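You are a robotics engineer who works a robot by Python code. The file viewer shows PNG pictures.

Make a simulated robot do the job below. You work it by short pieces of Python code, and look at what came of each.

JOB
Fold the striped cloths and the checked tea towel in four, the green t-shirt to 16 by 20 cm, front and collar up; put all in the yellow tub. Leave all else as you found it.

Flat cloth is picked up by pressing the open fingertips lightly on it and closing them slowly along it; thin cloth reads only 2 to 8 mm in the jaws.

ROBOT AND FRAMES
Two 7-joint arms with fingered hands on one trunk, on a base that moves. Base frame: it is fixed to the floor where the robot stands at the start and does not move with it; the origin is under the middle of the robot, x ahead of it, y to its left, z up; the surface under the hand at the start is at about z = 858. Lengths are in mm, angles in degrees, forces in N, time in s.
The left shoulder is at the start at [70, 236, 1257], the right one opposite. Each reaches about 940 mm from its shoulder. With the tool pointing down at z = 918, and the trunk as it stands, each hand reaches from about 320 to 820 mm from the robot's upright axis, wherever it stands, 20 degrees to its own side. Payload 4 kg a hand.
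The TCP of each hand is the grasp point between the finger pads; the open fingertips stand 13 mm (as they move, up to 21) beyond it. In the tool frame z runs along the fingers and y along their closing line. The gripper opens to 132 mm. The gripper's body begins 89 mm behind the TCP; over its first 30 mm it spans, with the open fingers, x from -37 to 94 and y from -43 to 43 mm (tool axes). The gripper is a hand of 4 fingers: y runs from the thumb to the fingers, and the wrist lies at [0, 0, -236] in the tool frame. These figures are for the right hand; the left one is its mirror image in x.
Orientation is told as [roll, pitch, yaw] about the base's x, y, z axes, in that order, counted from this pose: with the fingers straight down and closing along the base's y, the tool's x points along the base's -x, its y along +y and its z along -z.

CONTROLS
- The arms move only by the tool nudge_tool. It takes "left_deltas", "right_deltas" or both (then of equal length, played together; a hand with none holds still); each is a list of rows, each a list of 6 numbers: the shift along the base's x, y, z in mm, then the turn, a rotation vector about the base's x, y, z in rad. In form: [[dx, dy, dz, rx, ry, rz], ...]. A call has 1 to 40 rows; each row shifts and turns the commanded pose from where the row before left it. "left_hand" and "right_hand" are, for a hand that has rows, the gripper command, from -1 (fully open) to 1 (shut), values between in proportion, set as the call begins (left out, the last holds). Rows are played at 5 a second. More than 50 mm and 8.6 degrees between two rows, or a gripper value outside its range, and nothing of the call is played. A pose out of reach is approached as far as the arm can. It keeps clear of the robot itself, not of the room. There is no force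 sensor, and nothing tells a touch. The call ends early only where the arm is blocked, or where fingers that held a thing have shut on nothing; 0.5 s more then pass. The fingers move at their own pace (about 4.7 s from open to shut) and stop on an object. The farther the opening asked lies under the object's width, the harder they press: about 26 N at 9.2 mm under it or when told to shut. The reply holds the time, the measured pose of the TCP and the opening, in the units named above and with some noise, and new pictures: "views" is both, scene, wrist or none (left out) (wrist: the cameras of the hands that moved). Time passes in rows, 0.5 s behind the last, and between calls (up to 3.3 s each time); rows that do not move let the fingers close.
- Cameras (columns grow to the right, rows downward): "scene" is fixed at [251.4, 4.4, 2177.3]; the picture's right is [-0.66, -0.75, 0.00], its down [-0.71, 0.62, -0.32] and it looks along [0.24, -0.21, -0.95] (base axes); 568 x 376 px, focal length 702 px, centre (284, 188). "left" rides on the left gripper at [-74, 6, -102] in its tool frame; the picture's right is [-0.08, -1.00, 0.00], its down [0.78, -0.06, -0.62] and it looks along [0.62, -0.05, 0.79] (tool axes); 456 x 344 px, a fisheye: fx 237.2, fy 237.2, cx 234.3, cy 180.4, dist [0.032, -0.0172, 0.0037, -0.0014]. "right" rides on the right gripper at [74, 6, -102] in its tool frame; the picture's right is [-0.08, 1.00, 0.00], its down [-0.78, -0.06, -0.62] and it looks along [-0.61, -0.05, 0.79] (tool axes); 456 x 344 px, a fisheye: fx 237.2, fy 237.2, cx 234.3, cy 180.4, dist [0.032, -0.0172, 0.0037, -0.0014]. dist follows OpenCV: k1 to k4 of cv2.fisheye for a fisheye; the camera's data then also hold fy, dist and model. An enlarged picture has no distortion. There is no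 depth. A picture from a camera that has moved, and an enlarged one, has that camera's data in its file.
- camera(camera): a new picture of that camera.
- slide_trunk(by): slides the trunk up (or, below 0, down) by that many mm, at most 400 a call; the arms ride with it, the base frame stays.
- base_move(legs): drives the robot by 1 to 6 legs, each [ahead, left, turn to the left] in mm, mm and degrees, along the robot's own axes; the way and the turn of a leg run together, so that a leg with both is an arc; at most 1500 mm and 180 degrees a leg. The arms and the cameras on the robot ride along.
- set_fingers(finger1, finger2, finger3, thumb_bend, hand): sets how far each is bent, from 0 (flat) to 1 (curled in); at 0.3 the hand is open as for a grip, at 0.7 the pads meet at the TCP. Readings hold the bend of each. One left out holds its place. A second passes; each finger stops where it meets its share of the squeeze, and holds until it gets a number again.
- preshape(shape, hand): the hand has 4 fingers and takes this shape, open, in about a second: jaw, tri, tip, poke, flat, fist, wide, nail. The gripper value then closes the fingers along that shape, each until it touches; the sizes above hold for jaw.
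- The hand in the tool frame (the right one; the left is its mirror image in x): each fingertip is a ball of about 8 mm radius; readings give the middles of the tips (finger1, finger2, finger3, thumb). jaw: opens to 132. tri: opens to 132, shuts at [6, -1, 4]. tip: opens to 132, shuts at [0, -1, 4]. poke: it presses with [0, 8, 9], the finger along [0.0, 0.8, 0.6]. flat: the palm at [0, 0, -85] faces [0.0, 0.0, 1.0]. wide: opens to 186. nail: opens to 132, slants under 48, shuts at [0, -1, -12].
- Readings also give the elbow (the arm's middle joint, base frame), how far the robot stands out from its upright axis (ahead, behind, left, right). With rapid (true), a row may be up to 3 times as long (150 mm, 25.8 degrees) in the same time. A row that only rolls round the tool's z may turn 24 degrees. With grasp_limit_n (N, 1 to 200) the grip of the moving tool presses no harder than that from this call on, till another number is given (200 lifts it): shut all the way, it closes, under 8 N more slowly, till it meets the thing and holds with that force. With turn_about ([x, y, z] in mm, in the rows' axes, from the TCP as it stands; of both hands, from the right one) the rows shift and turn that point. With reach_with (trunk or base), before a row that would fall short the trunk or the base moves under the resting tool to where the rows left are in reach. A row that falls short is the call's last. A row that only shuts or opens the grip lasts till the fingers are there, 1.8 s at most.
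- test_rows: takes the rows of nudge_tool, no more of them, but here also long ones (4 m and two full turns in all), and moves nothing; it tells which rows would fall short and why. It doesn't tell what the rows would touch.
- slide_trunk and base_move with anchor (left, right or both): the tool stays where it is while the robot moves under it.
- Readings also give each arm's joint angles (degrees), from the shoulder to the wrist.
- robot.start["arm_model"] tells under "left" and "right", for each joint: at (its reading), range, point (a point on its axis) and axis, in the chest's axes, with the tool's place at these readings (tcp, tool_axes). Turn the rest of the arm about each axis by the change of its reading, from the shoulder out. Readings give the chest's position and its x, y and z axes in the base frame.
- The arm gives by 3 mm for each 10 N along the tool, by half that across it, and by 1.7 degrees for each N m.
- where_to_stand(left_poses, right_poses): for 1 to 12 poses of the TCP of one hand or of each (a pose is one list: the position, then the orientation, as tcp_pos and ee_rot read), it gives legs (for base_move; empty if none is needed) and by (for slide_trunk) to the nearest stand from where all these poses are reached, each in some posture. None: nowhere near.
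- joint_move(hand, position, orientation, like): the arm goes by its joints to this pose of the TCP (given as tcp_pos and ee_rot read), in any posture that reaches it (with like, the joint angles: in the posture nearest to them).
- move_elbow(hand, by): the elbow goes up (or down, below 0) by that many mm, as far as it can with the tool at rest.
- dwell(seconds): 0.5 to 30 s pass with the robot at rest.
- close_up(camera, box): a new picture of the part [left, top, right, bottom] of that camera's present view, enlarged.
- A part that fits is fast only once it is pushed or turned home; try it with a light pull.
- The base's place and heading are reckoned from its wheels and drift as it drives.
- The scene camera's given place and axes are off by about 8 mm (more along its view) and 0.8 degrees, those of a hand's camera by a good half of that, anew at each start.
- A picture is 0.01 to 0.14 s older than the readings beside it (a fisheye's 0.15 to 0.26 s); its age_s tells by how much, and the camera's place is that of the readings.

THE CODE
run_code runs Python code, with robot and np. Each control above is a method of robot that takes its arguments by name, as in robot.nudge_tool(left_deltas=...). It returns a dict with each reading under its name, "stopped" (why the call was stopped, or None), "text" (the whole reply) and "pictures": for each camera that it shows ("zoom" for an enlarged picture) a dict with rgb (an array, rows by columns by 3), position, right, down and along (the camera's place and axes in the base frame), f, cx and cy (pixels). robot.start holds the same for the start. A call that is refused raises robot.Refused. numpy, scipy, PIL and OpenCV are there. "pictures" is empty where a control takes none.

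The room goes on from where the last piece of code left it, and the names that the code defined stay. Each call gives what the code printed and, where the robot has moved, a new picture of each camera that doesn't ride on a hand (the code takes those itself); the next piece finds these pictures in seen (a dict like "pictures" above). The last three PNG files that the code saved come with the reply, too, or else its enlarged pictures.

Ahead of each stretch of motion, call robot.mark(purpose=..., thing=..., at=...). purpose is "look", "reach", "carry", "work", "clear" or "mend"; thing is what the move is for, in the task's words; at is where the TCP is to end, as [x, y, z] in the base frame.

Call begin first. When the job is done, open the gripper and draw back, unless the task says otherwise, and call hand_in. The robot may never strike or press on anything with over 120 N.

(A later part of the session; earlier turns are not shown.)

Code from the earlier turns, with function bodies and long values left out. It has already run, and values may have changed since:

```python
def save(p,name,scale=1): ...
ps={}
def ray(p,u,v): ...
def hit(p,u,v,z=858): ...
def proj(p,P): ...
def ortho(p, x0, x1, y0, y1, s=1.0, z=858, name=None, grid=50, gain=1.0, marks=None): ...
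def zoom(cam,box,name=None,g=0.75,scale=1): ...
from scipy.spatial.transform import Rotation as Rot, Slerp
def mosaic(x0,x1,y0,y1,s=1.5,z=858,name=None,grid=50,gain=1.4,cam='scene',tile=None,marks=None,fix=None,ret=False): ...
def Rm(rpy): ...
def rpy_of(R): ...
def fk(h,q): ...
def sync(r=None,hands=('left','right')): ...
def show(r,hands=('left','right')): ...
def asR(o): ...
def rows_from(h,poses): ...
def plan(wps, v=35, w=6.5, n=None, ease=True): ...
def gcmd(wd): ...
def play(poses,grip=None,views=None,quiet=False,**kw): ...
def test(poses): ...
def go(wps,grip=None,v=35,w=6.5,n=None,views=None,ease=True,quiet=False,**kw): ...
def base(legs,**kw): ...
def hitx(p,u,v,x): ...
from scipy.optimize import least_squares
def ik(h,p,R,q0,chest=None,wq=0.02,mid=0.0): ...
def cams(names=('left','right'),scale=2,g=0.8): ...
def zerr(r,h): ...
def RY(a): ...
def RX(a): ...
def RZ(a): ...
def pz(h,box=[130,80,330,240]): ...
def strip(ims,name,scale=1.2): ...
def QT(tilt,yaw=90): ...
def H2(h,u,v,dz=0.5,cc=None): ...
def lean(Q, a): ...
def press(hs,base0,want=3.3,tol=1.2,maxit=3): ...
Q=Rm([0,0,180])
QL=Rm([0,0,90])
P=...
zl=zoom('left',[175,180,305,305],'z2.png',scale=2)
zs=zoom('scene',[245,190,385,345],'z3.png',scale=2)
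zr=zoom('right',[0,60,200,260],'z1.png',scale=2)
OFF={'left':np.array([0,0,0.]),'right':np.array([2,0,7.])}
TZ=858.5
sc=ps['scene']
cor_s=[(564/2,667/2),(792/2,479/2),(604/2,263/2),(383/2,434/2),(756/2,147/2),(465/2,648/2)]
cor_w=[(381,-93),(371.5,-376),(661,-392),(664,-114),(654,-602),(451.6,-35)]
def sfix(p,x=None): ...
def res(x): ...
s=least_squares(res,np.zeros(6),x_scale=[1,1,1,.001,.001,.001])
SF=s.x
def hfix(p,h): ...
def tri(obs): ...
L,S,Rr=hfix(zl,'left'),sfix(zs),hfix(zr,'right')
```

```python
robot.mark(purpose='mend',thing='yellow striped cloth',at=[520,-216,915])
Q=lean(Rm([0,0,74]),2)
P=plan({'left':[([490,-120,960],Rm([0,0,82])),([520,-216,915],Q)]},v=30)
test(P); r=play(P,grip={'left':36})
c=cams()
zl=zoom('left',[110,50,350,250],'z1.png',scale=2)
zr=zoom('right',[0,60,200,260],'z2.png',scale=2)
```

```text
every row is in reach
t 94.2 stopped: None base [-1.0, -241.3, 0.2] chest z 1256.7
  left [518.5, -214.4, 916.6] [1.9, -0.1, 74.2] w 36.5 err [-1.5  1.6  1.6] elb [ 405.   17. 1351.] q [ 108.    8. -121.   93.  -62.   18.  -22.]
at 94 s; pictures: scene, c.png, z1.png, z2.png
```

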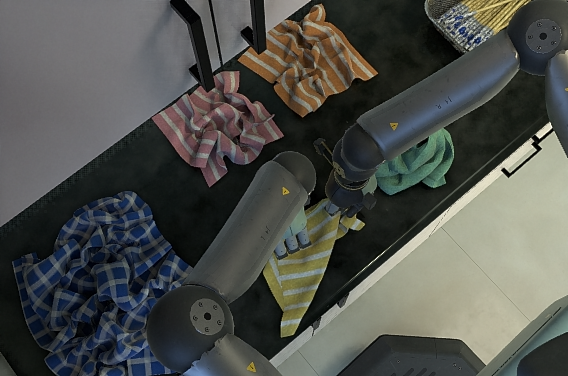

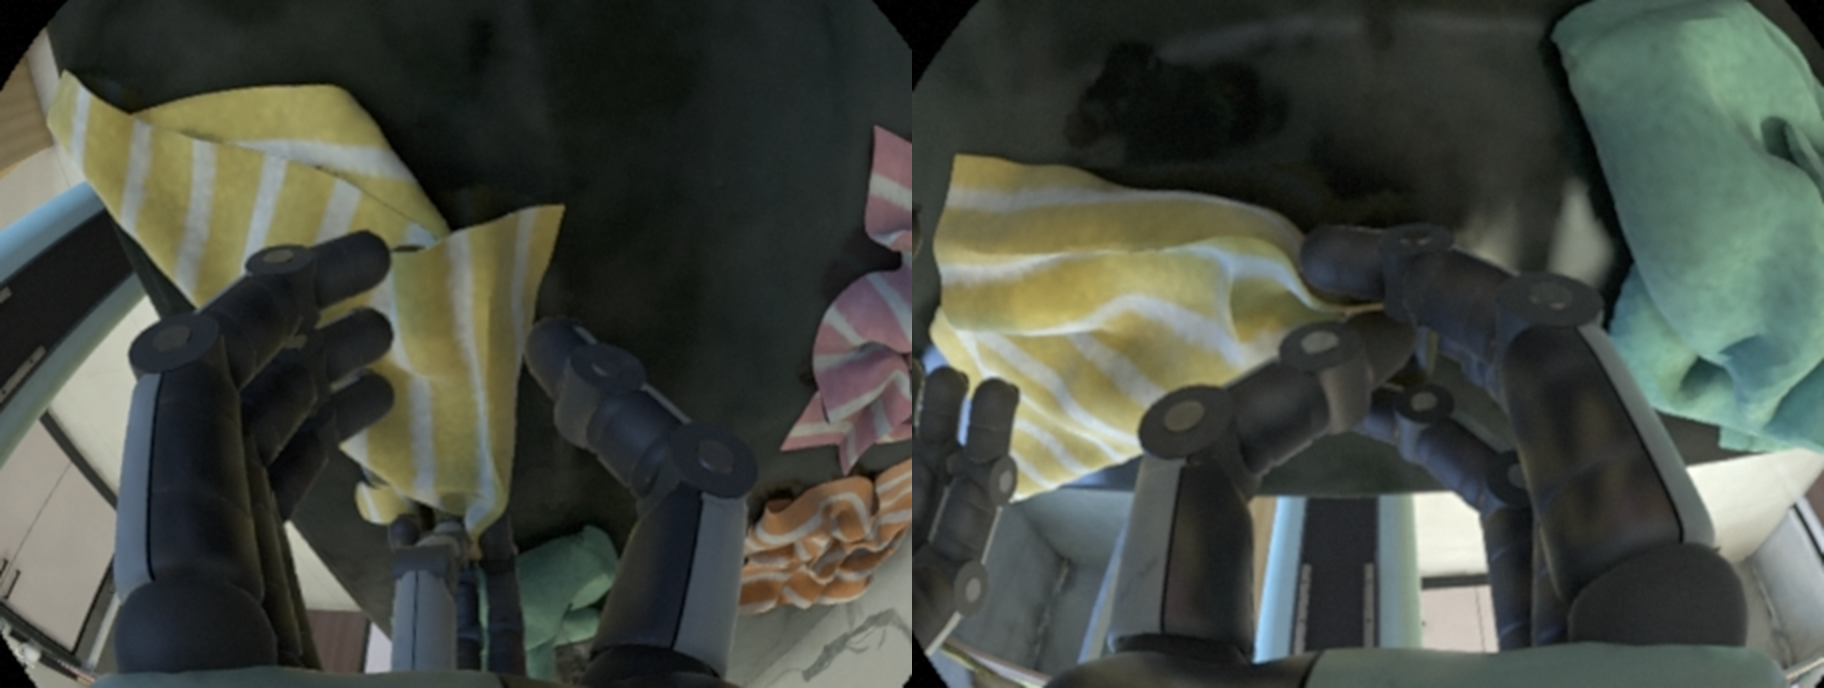

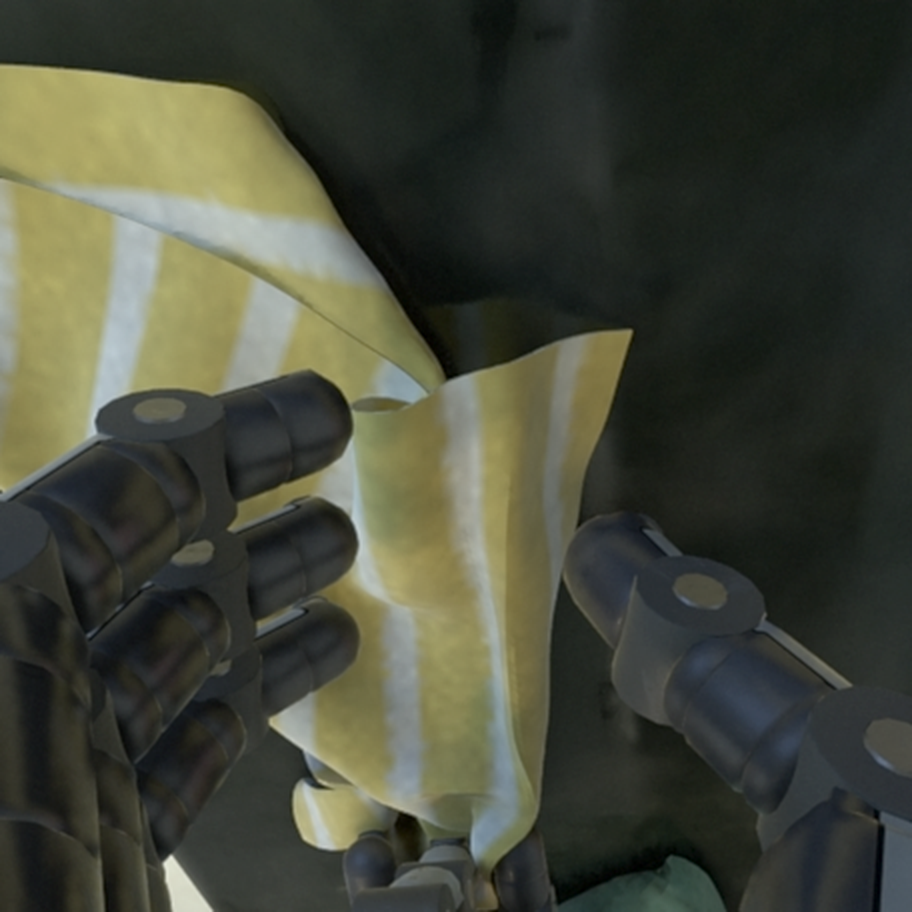

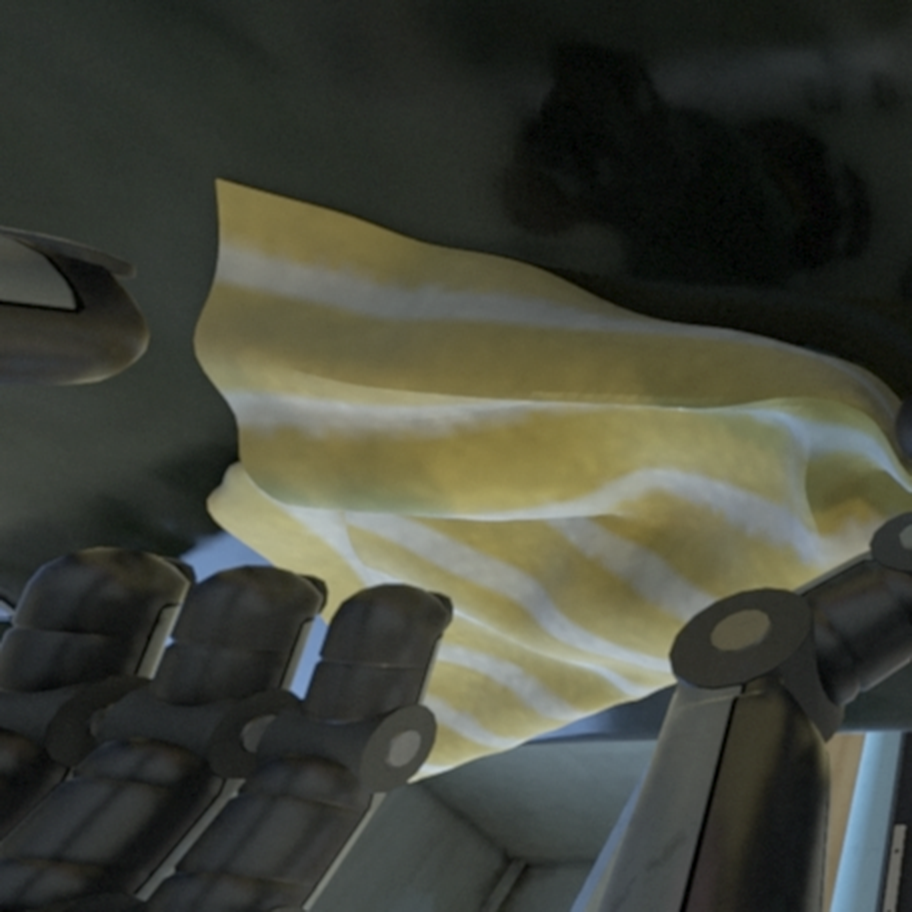

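```python
Q=lean(Rm([0,0,74]),11)
r=go({'left':[([528,-222,895],Q),([528,-222,875.5],Q)]},v=10)
ims=[pz('left')]
r=go({'left':[([525,-221,874],lean(Rm([0,0,74]),8))]},grip={'left':0},n=4); print(r['left_fingertips']); ims.append(pz('left'))
r=go({'left':[([520,-205,915],Rm([0,0,80]))]},v=14); print(r['left_fingertips']); ims.append(pz('left'))
strip(ims,'s.png')
zr=zoom('right',[0,60,200,260],'z2.png',scale=2)
```

```text
t 95.9 stopped: None base [-1.0, -241.3, 0.2] chest z 1256.7
  left [526.7, -220.7, 877.2] [10.9, -0.2, 73.9] w 36.8 err [-1.3  1.3  1.7] elb [ 413.  -30. 1314.] q [ 102.    0. -125.   77.  -64.   29.  -30.]
t 97.1 stopped: None base [-1.0, -241.3, 0.2] chest z 1256.7
  left [524.1, -220.0, 876.0] [8.2, 0.0, 73.8] w 11.3 err [-0.9  1.   2. ] elb [ 414.  -17. 1317.] q [ 103.    3. -124.   81.  -62.   25.  -28.]
[[-23.7, 13.9, 4.2], [-0.3, 12.4, 5.2], [22.7, 14.4, 5.0], [-0.4, -15.0, 3.5]]
t 99.0 stopped: None base [-1.0, -241.3, 0.2] chest z 1256.7
  left [518.1, -205.6, 916.6] [0.0, 0.0, 79.9] w 0.0 err [-1.9 -0.6  1.6] elb [ 405.   34. 1347.] q [ 108.   11. -119.   96.  -63.   14.  -16.]
[[-23.3, -9.6, -0.6], [0.1, 12.4, 7.4], [22.8, -4.5, 2.3], [0.5, -5.2, 2.4]]
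at 99 s; pictures: scene, s.png, z2.png
```

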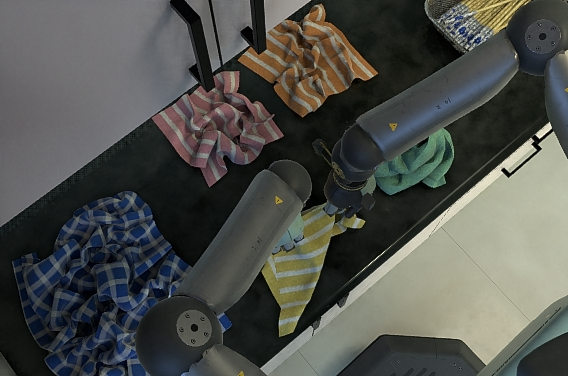

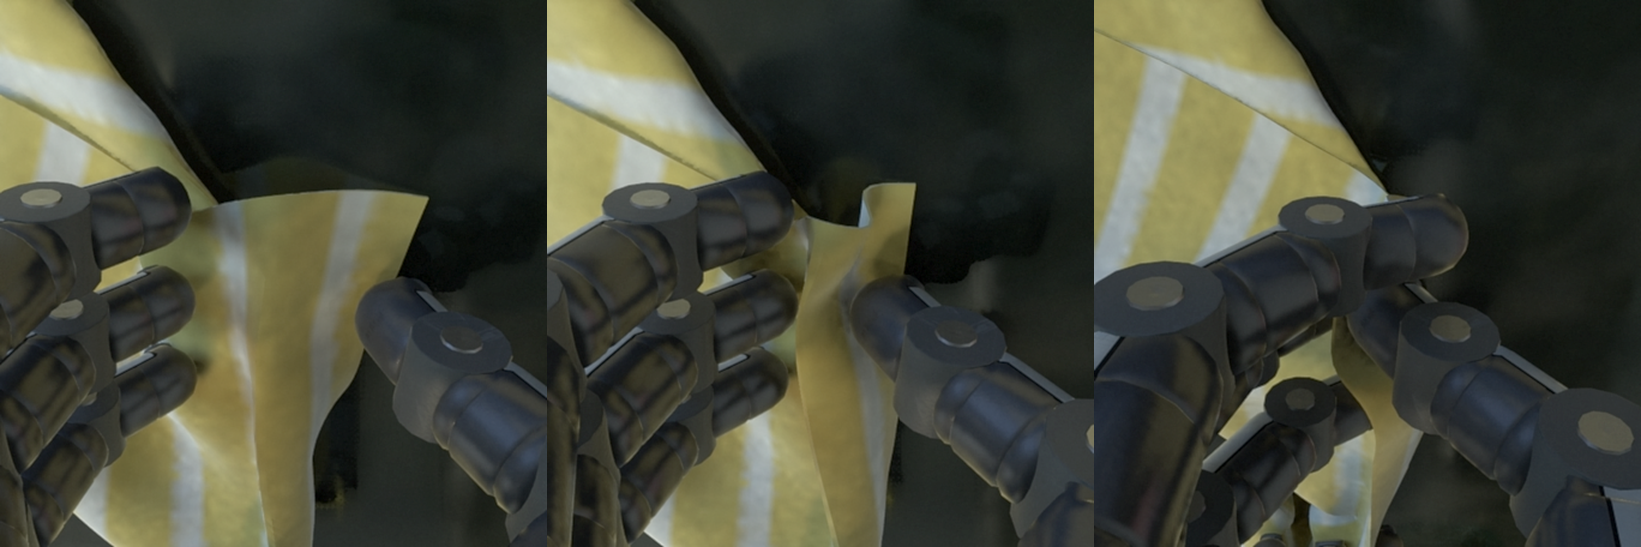

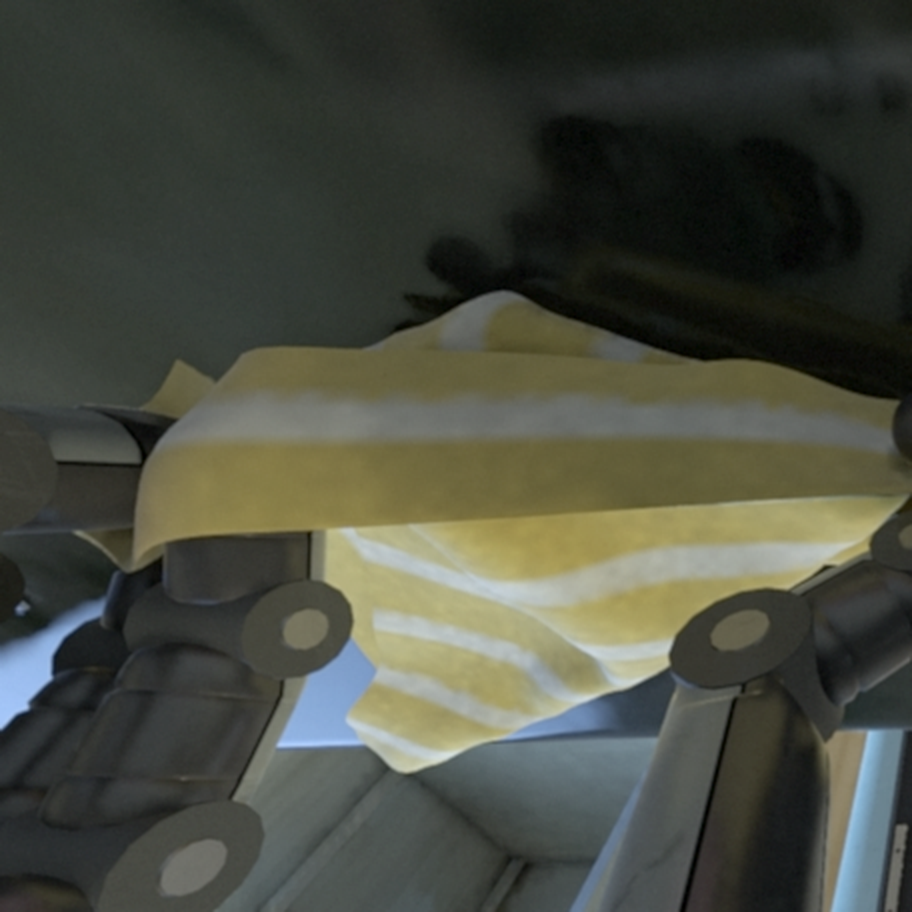

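```python
print(r['left_bend'],r['right_bend'])
r=robot.set_fingers(finger1=0.64,finger3=0.64,hand='left'); show(r); print(r['left_fingertips'],r['left_bend'])
ims=[pz('left')]
zr=zoom('right',[0,60,200,260],'z2.png',scale=2)
strip(ims,'s.png')
```

```text
[0.78, 0.67, 0.75, 0.7] [0.78, 0.66, 0.78, 0.77]
t 100.3 stopped: None base [-1.0, -241.3, 0.2] chest z 1256.7
  left [518.8, -203.6, 916.9] [0.1, -0.1, 80.1] w 12.6 err [-1.2  1.4  1.9] elb [ 405.   35. 1348.] q [ 108.   11. -119.   96.  -63.   14.  -16.]
  right [489.6, -345.7, 895.6] [0.0, -0.1, -179.9] w 0.0 err [-0.4 -0.7  0.6] elb [ 390. -568. 1362.] q [ 111.   19. -128.  107.  -56.   11.  -95.]
[[-22.9, 16.1, 5.0], [0.2, 15.1, 10.0], [22.7, 16.4, 6.4], [0.0, 2.0, -0.2]] [0.65, 0.64, 0.64, 0.72]
at 100 s; pictures: scene, z2.png, s.png
```

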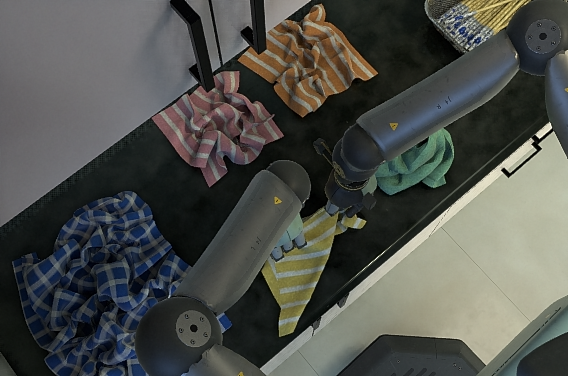

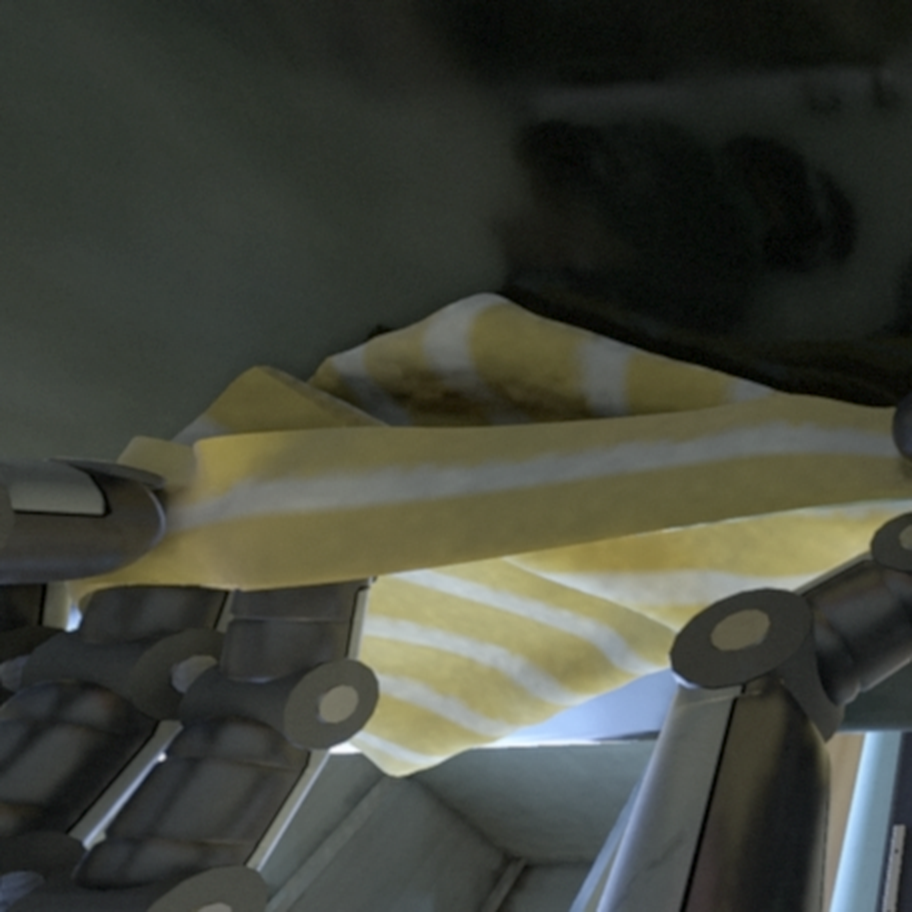

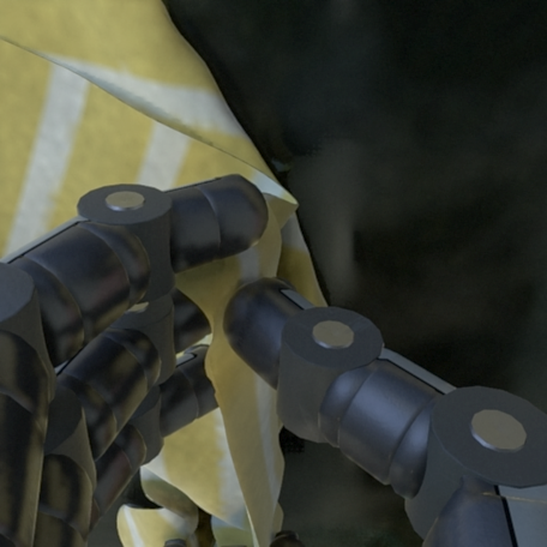

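```python
robot.mark(purpose='mend',thing='yellow striped cloth',at=[400,-165,1160])
P=plan({'left':[([470,-185,1020],Rm([0,0,88])),([400,-165,1160],Rm([0,0,90]))],'right':[([455,-335,1015],Rm([0,0,215])),([400,-328,1167],Rm([0,0,240]))]},v=30)
test(P); r=play(P)
c=cams()
zs=zoom('scene',[220,130,460,330],'z3.png',scale=2)
```

```text
every row is in reach
t 103.4 stopped: None base [-1.0, -241.3, 0.2] chest z 1256.4
  left [398.6, -164.8, 1162.8] [0.0, 0.0, 90.0] w 13.0 err [-1.4  0.2  2.8] elb [ 284.  113. 1505.] q [ 141.   25. -107.  120.  -71.   42.    6.]
  right [399.6, -326.0, 1168.7] [0.2, 0.1, -119.7] w 0.0 err [-0.4  2.   1.7] elb [ 255. -593. 1529.] q [ 148.   24. -115.  121.  -63.   45. -144.]
at 105 s; pictures: scene, c.png, z3.png
```

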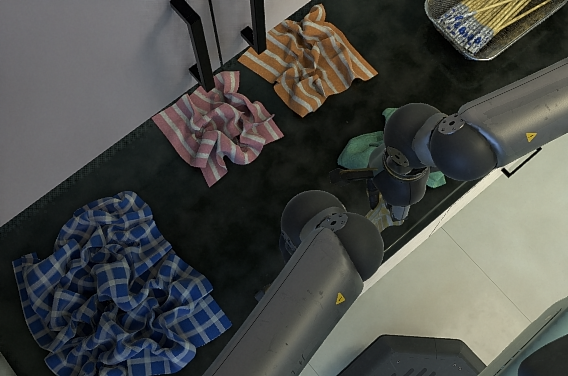

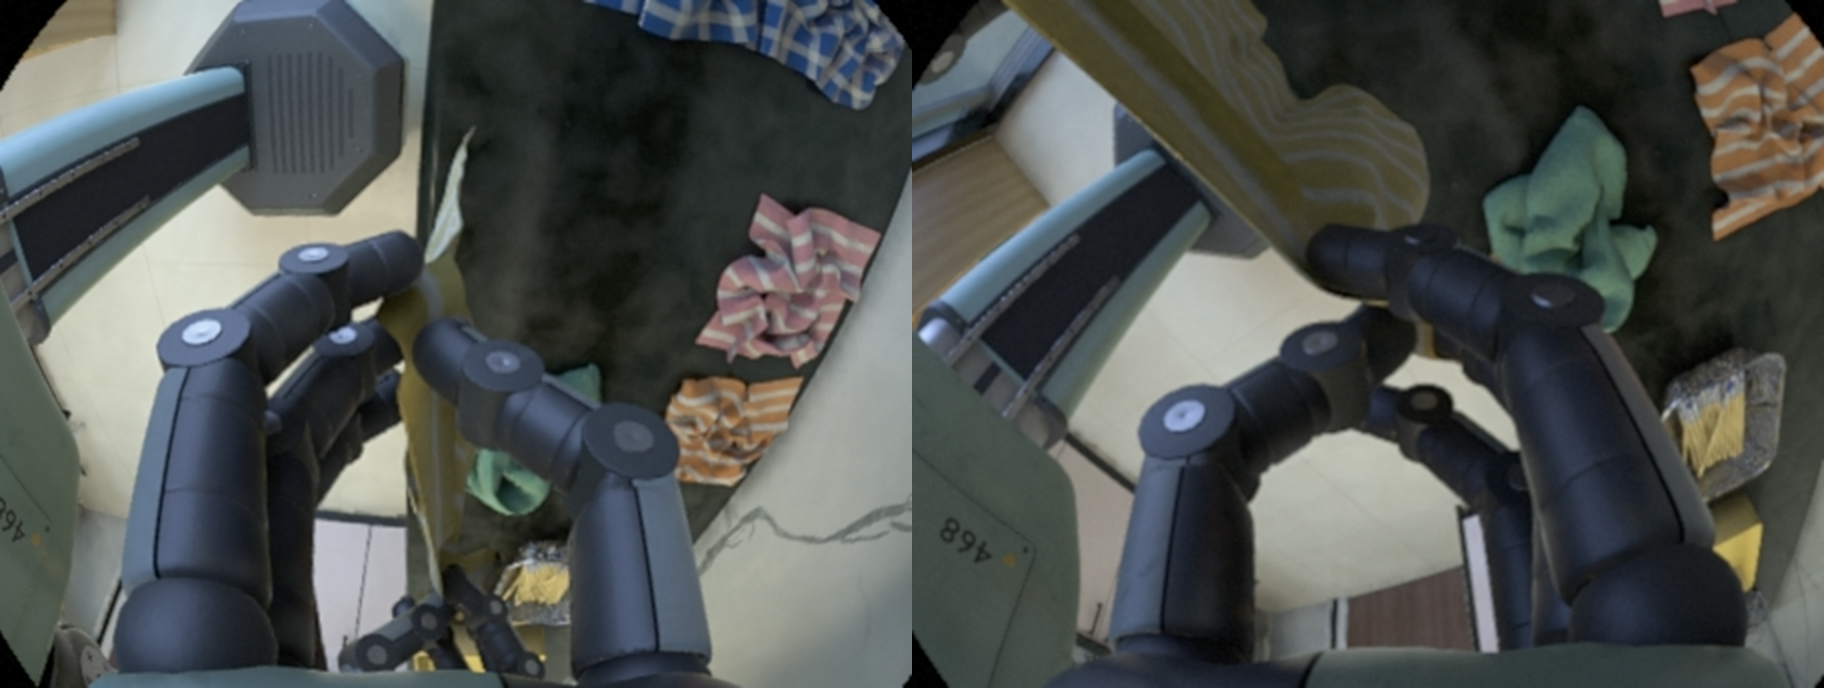

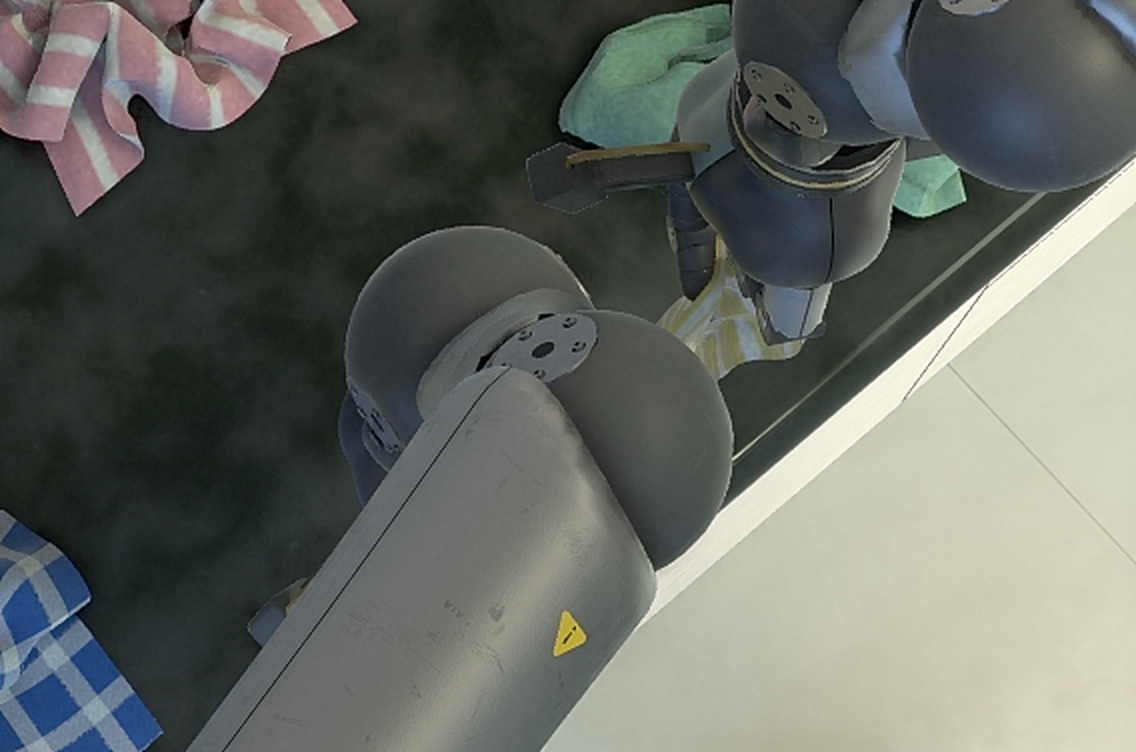

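```python
robot.mark(purpose='mend',thing='yellow striped cloth',at=[555,-167,888])
path=[(348,1120),(350,1045),(400,965),(480,910),(555,888)]
P=plan({'left':[([x,-167,z],None) for x,z in path],'right':[([x,-326,z+7],None) for x,z in path]},v=28)
test(P); r=play(P)
c=cams()
def top(x0=320,x1=720,y0=-480,y1=0,s=2.2,name='m.png',grid=20,z=None,**k): return mosaic(x0,x1,y0,y1,s,z=z or TZ,name=name,grid=grid,fix=sfix,**k)
top()
```

```text
every row is in reach
t 108.9 stopped: None base [-1.0, -241.3, 0.2] chest z 1256.1
  left [554.2, -166.6, 890.8] [0.3, 0.1, 90.0] w 13.0 err [-0.8  0.4  2.8] elb [ 405.   42. 1343.] q [ 108.   12. -127.   90.  -56.   17.  -12.]
  right [555.1, -323.8, 897.3] [-0.4, -0.1, -119.7] w 0.0 err [0.1 2.2 2.3] elb [ 398. -518. 1366.] q [ 112.   10. -133.   92.  -50.   20. -160.]
at 109 s; pictures: scene, c.png, m.png
```

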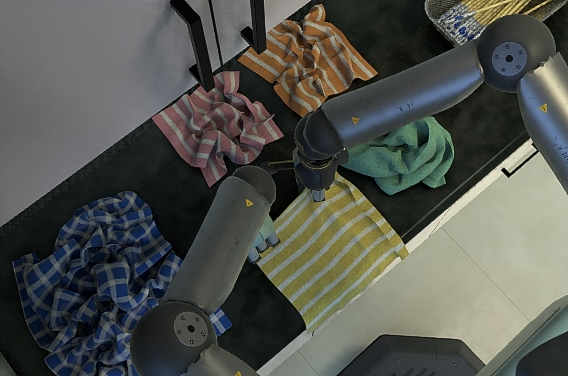

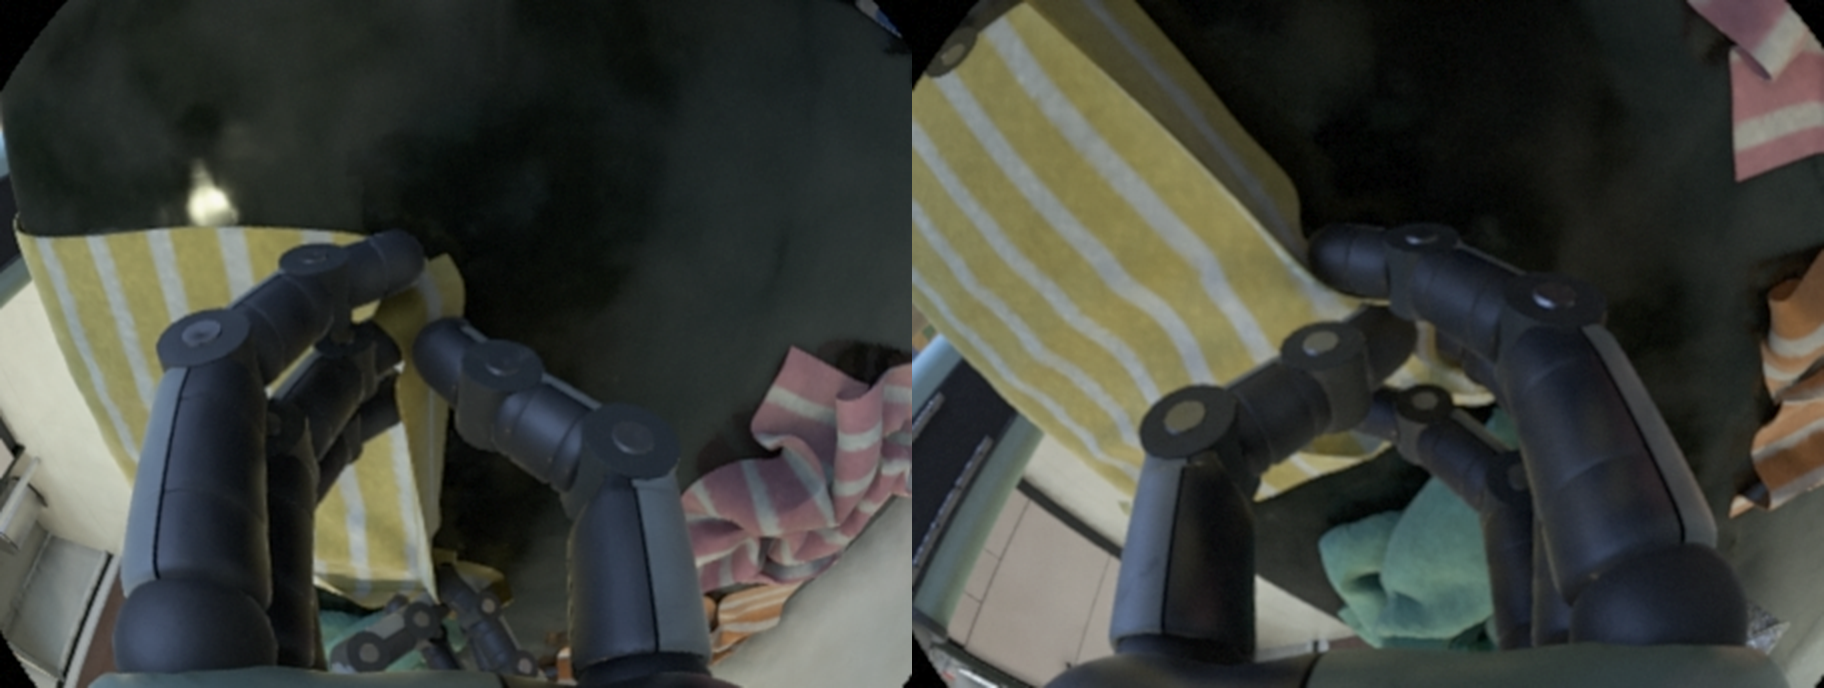

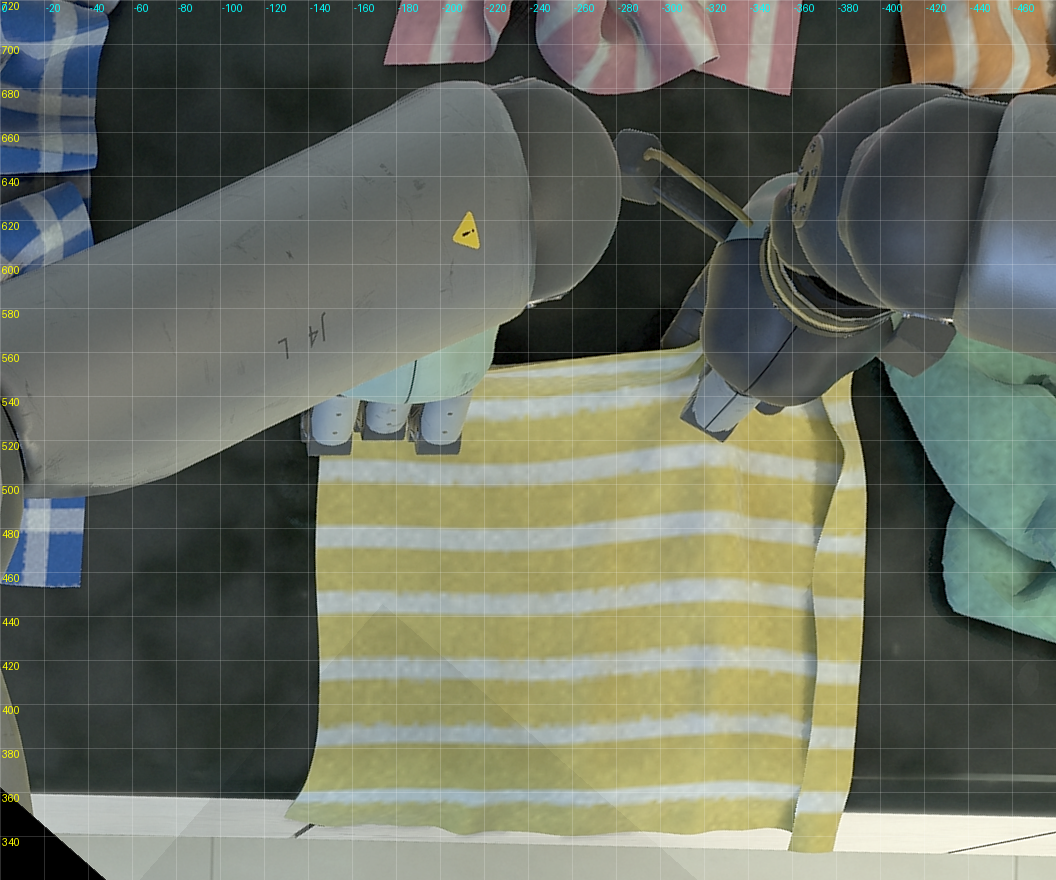

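```python
robot.mark(purpose='clear',thing='yellow striped cloth',at=[585,-167,869])
QL=lean(Rm([0,0,90]),2); QR=lean(Rm([0,0,245]),2)
r=go({'left':[([562,-168,872],QL)],'right':[([560,-324,878],QR)]},v=8)
ims=[pz('left')]
r=go({'left':[([570,-168,869],QL)],'right':[([568,-327,875.5],QR)]},grip={'left':24,'right':24},n=3); ims.append(pz('left'))
r=go({'left':[([588,-168,869],lean(Rm([0,0,90]),1.3))],'right':[([585,-334,875.5],lean(Rm([0,0,245]),1.3))]},grip={'left':60,'right':60},n=4,ease=False); ims.append(pz('left'))
strip(ims,'s.png')
c=cams()
```

```text
t 110.3 stopped: None base [-1.0, -241.3, 0.2] chest z 1256.5
  left [561.0, -166.8, 876.2] [1.9, 0.0, 90.0] w 13.0 err [-1.   1.2  4.2] elb [ 410.   38. 1321.] q [ 104.   12. -125.   85.  -60.   18.  -16.]
  right [559.8, -322.6, 880.5] [1.8, -0.1, -115.1] w 0.0 err [-0.2  1.4  2.5] elb [ 402. -508. 1359.] q [ 111.    9. -135.   91.  -49.   18. -163.]
t 111.4 stopped: None base [-1.0, -241.3, 0.2] chest z 1256.6
  left [569.2, -165.3, 872.2] [1.7, -0.1, 90.1] w 26.2 err [-0.8  2.7  3.2] elb [ 411.   34. 1317.] q [ 103.   11. -125.   83.  -59.   18.  -17.]
  right [568.5, -327.9, 878.7] [1.7, -0.1, -115.1] w 24.6 err [ 0.5 -0.9  3.2] elb [ 403. -508. 1356.] q [ 110.    9. -135.   89.  -48.   18. -165.]
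t 113.0 stopped: None base [-1.0, -241.3, 0.2] chest z 1256.5
  left [587.3, -166.1, 871.3] [1.3, 0.0, 89.9] w 63.8 err [-0.7  1.9  2.3] elb [ 413.   25. 1313.] q [ 102.    9. -126.   78.  -59.   20.  -20.]
  right [582.9, -333.4, 878.3] [1.0, -0.1, -115.0] w 54.6 err [-2.1  0.6  2.8] elb [ 404. -506. 1351.] q [ 110.    8. -136.   86.  -48.   21. -167.]
at 114 s; pictures: scene, s.png, c.png
```

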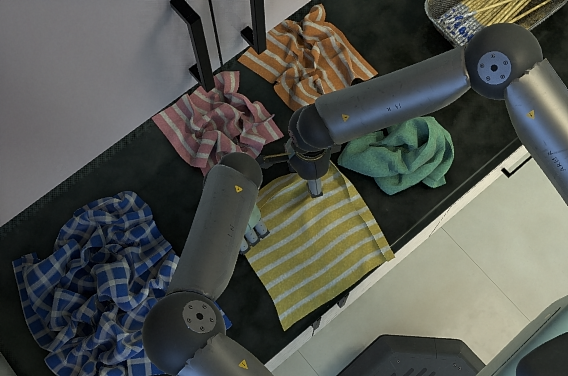

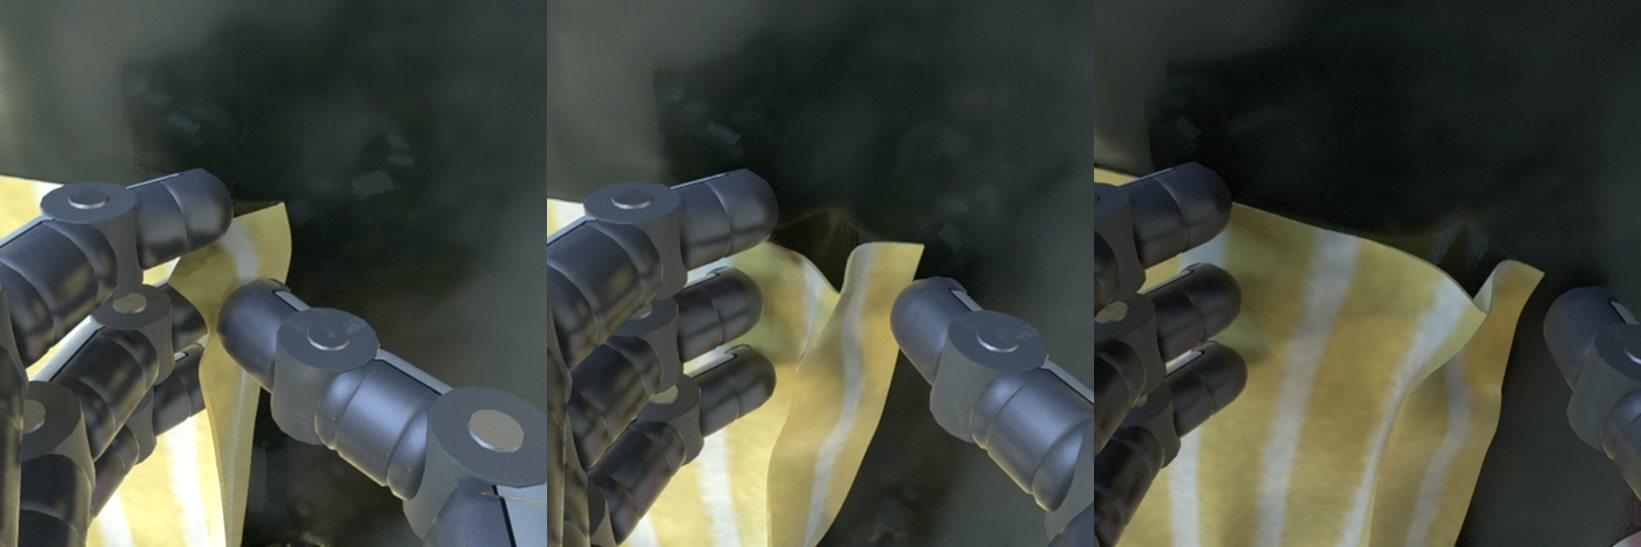

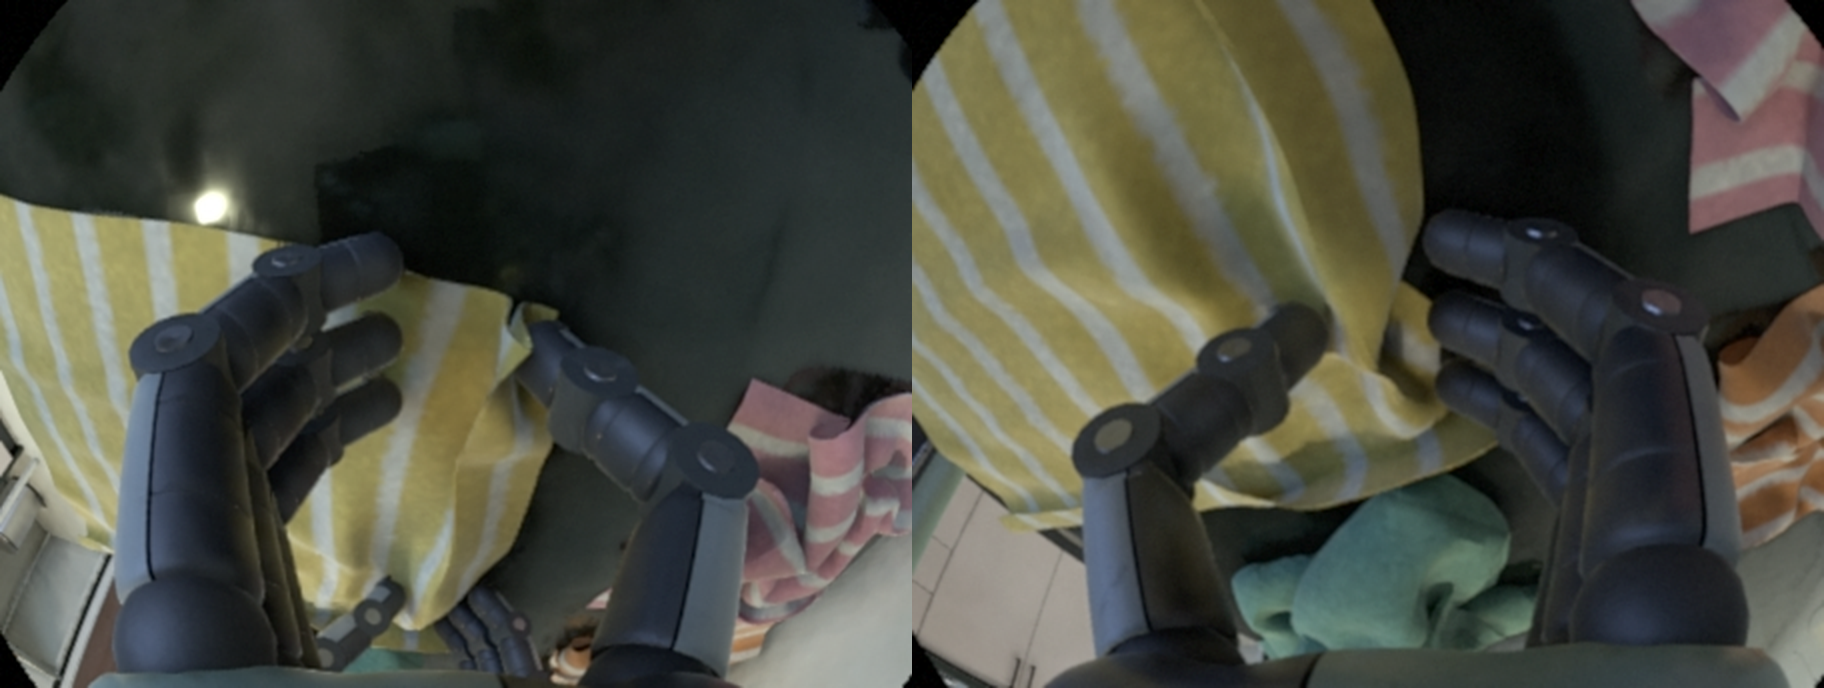

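```python
robot.mark(purpose='mend',thing='yellow striped cloth',at=[545,-185,905])
r=go({'left':[([592,-170,897],Rm([0,0,90])),([545,-185,908],Rm([0,0,90]))],'right':[([585,-334,905],Rm([0,0,245])),([545,-335,915],Rm([0,0,245]))]},grip={'left':34,'right':40},v=12)
c=cams()
ortho(hfix(c['left'],'left'),420,680,-420,-100,3,z=TZ,name='o1.png',grid=20,gain=1.3)
ortho(hfix(c['right'],'right'),420,680,-420,-100,3,z=TZ,name='o2.png',grid=20,gain=1.3)
```

```text
t 116.7 stopped: None base [-1.0, -241.3, 0.2] chest z 1256.9
  left [544.2, -182.7, 909.3] [0.0, 0.2, 89.9] w 34.2 err [-0.8  2.3  1.3] elb [ 404.   42. 1345.] q [ 107.   12. -122.   92.  -61.   16.  -11.]
  right [544.6, -334.6, 915.4] [-0.1, -0.3, -115.1] w 39.3 err [-0.4  0.4  0.4] elb [ 390. -527. 1387.] q [ 116.   12. -134.   96.  -50.   21. -163.]
at 117 s; pictures: scene, c.png, o1.png, o2.png
```

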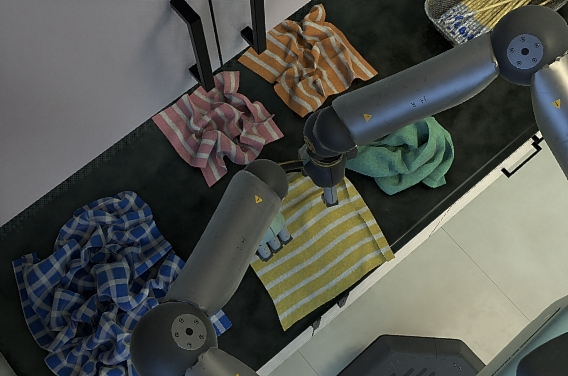

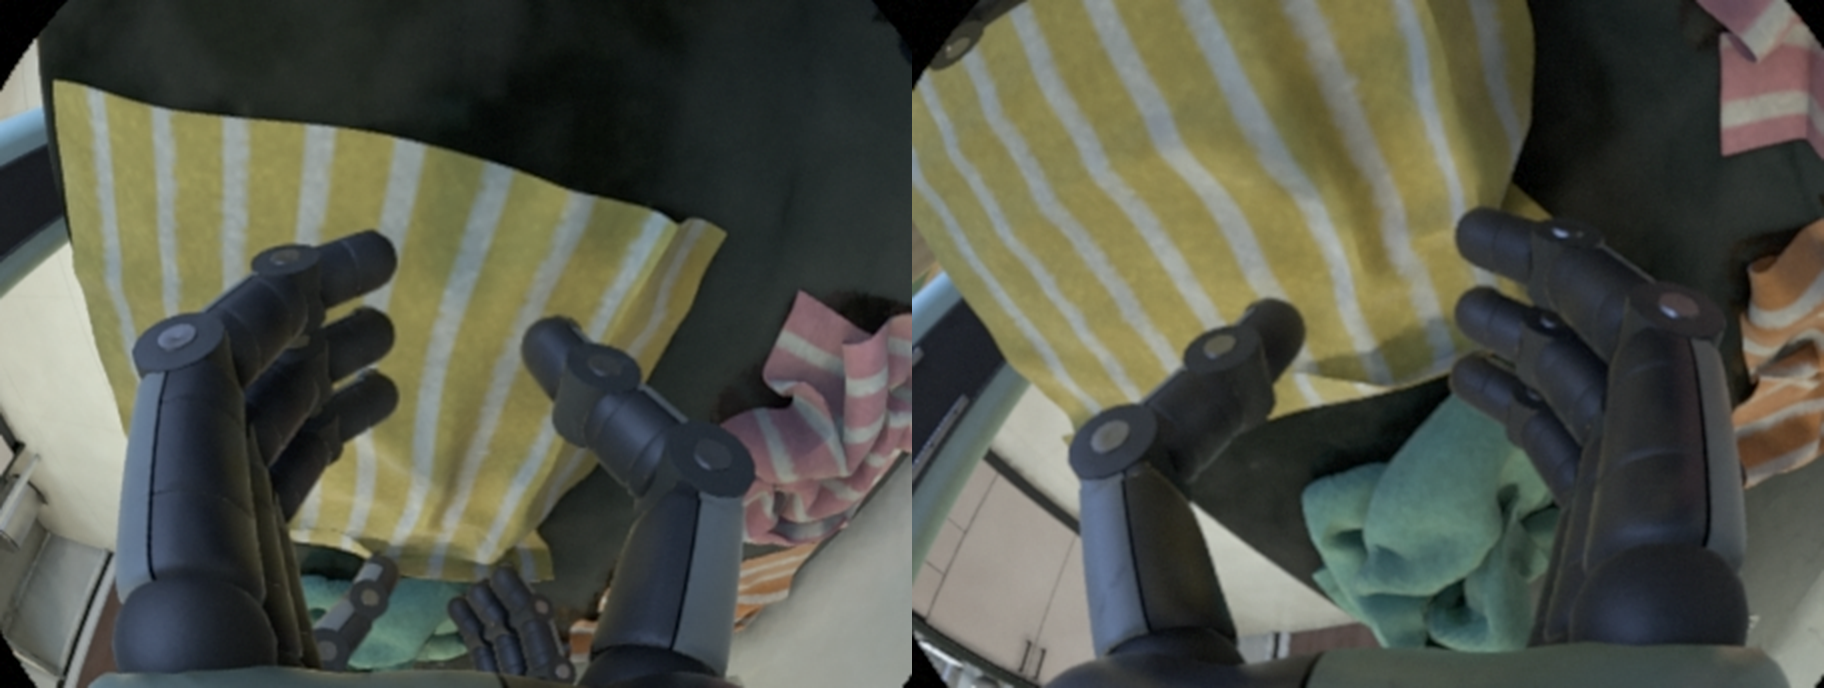

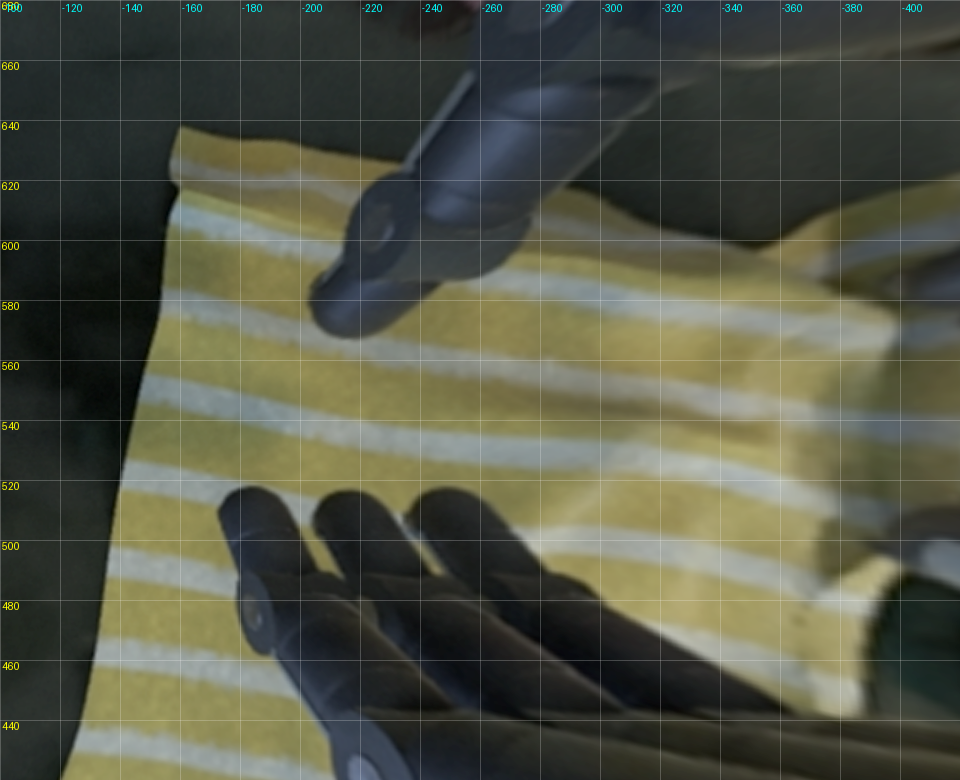

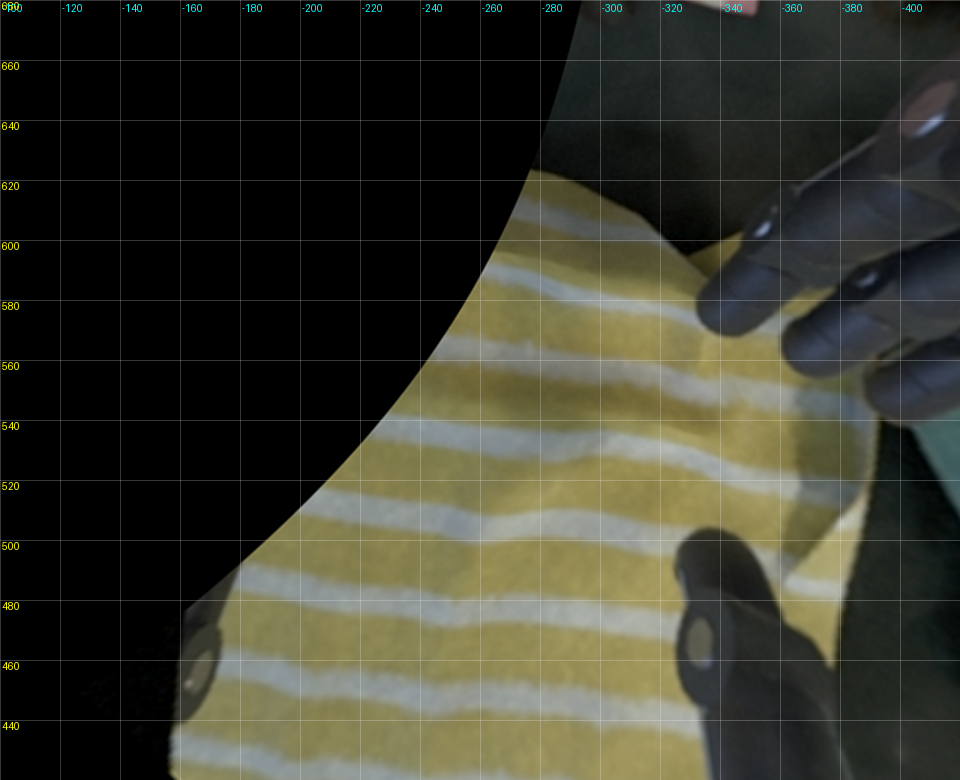

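```python
robot.mark(purpose='reach',thing='yellow striped cloth',at=[425,-150,905])
r=robot.slide_trunk(by=140,anchor='both'); show(r); print(r['text'][:200])
sync(r)
P=plan({'left':[([425,-150,905],Rm([0,0,90]))],'right':[([425,-348,912],Rm([0,0,180]))]},v=25,w=8)
test(P); r=play(P,grip={'left':34,'right':14})
c=cams()
top()
ortho(hfix(c['right'],'right'),320,540,-440,-220,3.5,z=TZ,name='o2.png',grid=20,gain=1.3)
```

```text
t 119.3 stopped: None base [-1.0, -241.3, 0.2] chest z 1396.3
  left [544.1, -183.2, 909.3] [0.0, 0.2, 89.9] w 34.2 err [-0.9  1.8  1.3] elb [ 418.   14. 1393.] q [  93.    8. -129.   81.  -52.    8.  -15.]
  right [545.0, -335.0, 915.1] [-0.2, -0.2, -115.1] w 39.3 err [0.  0.  0.1] elb [ 416. -501. 1427.] q [  99.    7. -140.   85.  -42.   12. -165.]
time: 119.3
left_tcp_pos: [544.1, -183.2, 909.3]
left_ee_rot: [0.0, 0.2, 89.9]
left_width: 34.2
left_shape: jaw
left_bend: [0.6, 0.6, 0.6, 0.59]
left_fingertips: [[-23.7, 25.3, 5.0], [-0.2, 24.9, 4.4]
every row is in reach
t 122.2 stopped: None base [-1.0, -241.3, 0.2] chest z 1396.3
  left [425.0, -149.7, 905.7] [-0.1, -0.1, 90.0] w 34.2 err [0.  0.3 0.7] elb [ 408.   80. 1384.] q [  91.   19. -126.  107.  -55.   -9.   -5.]
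  right [424.5, -347.7, 912.3] [0.1, 0.3, -179.8] w 12.8 err [-0.5  0.3  0.3] elb [ 400. -587. 1374.] q [  89.   23. -122.  108.  -59.  -11.  -97.]
at 122 s; pictures: scene, c.png, m.png, o2.png
```

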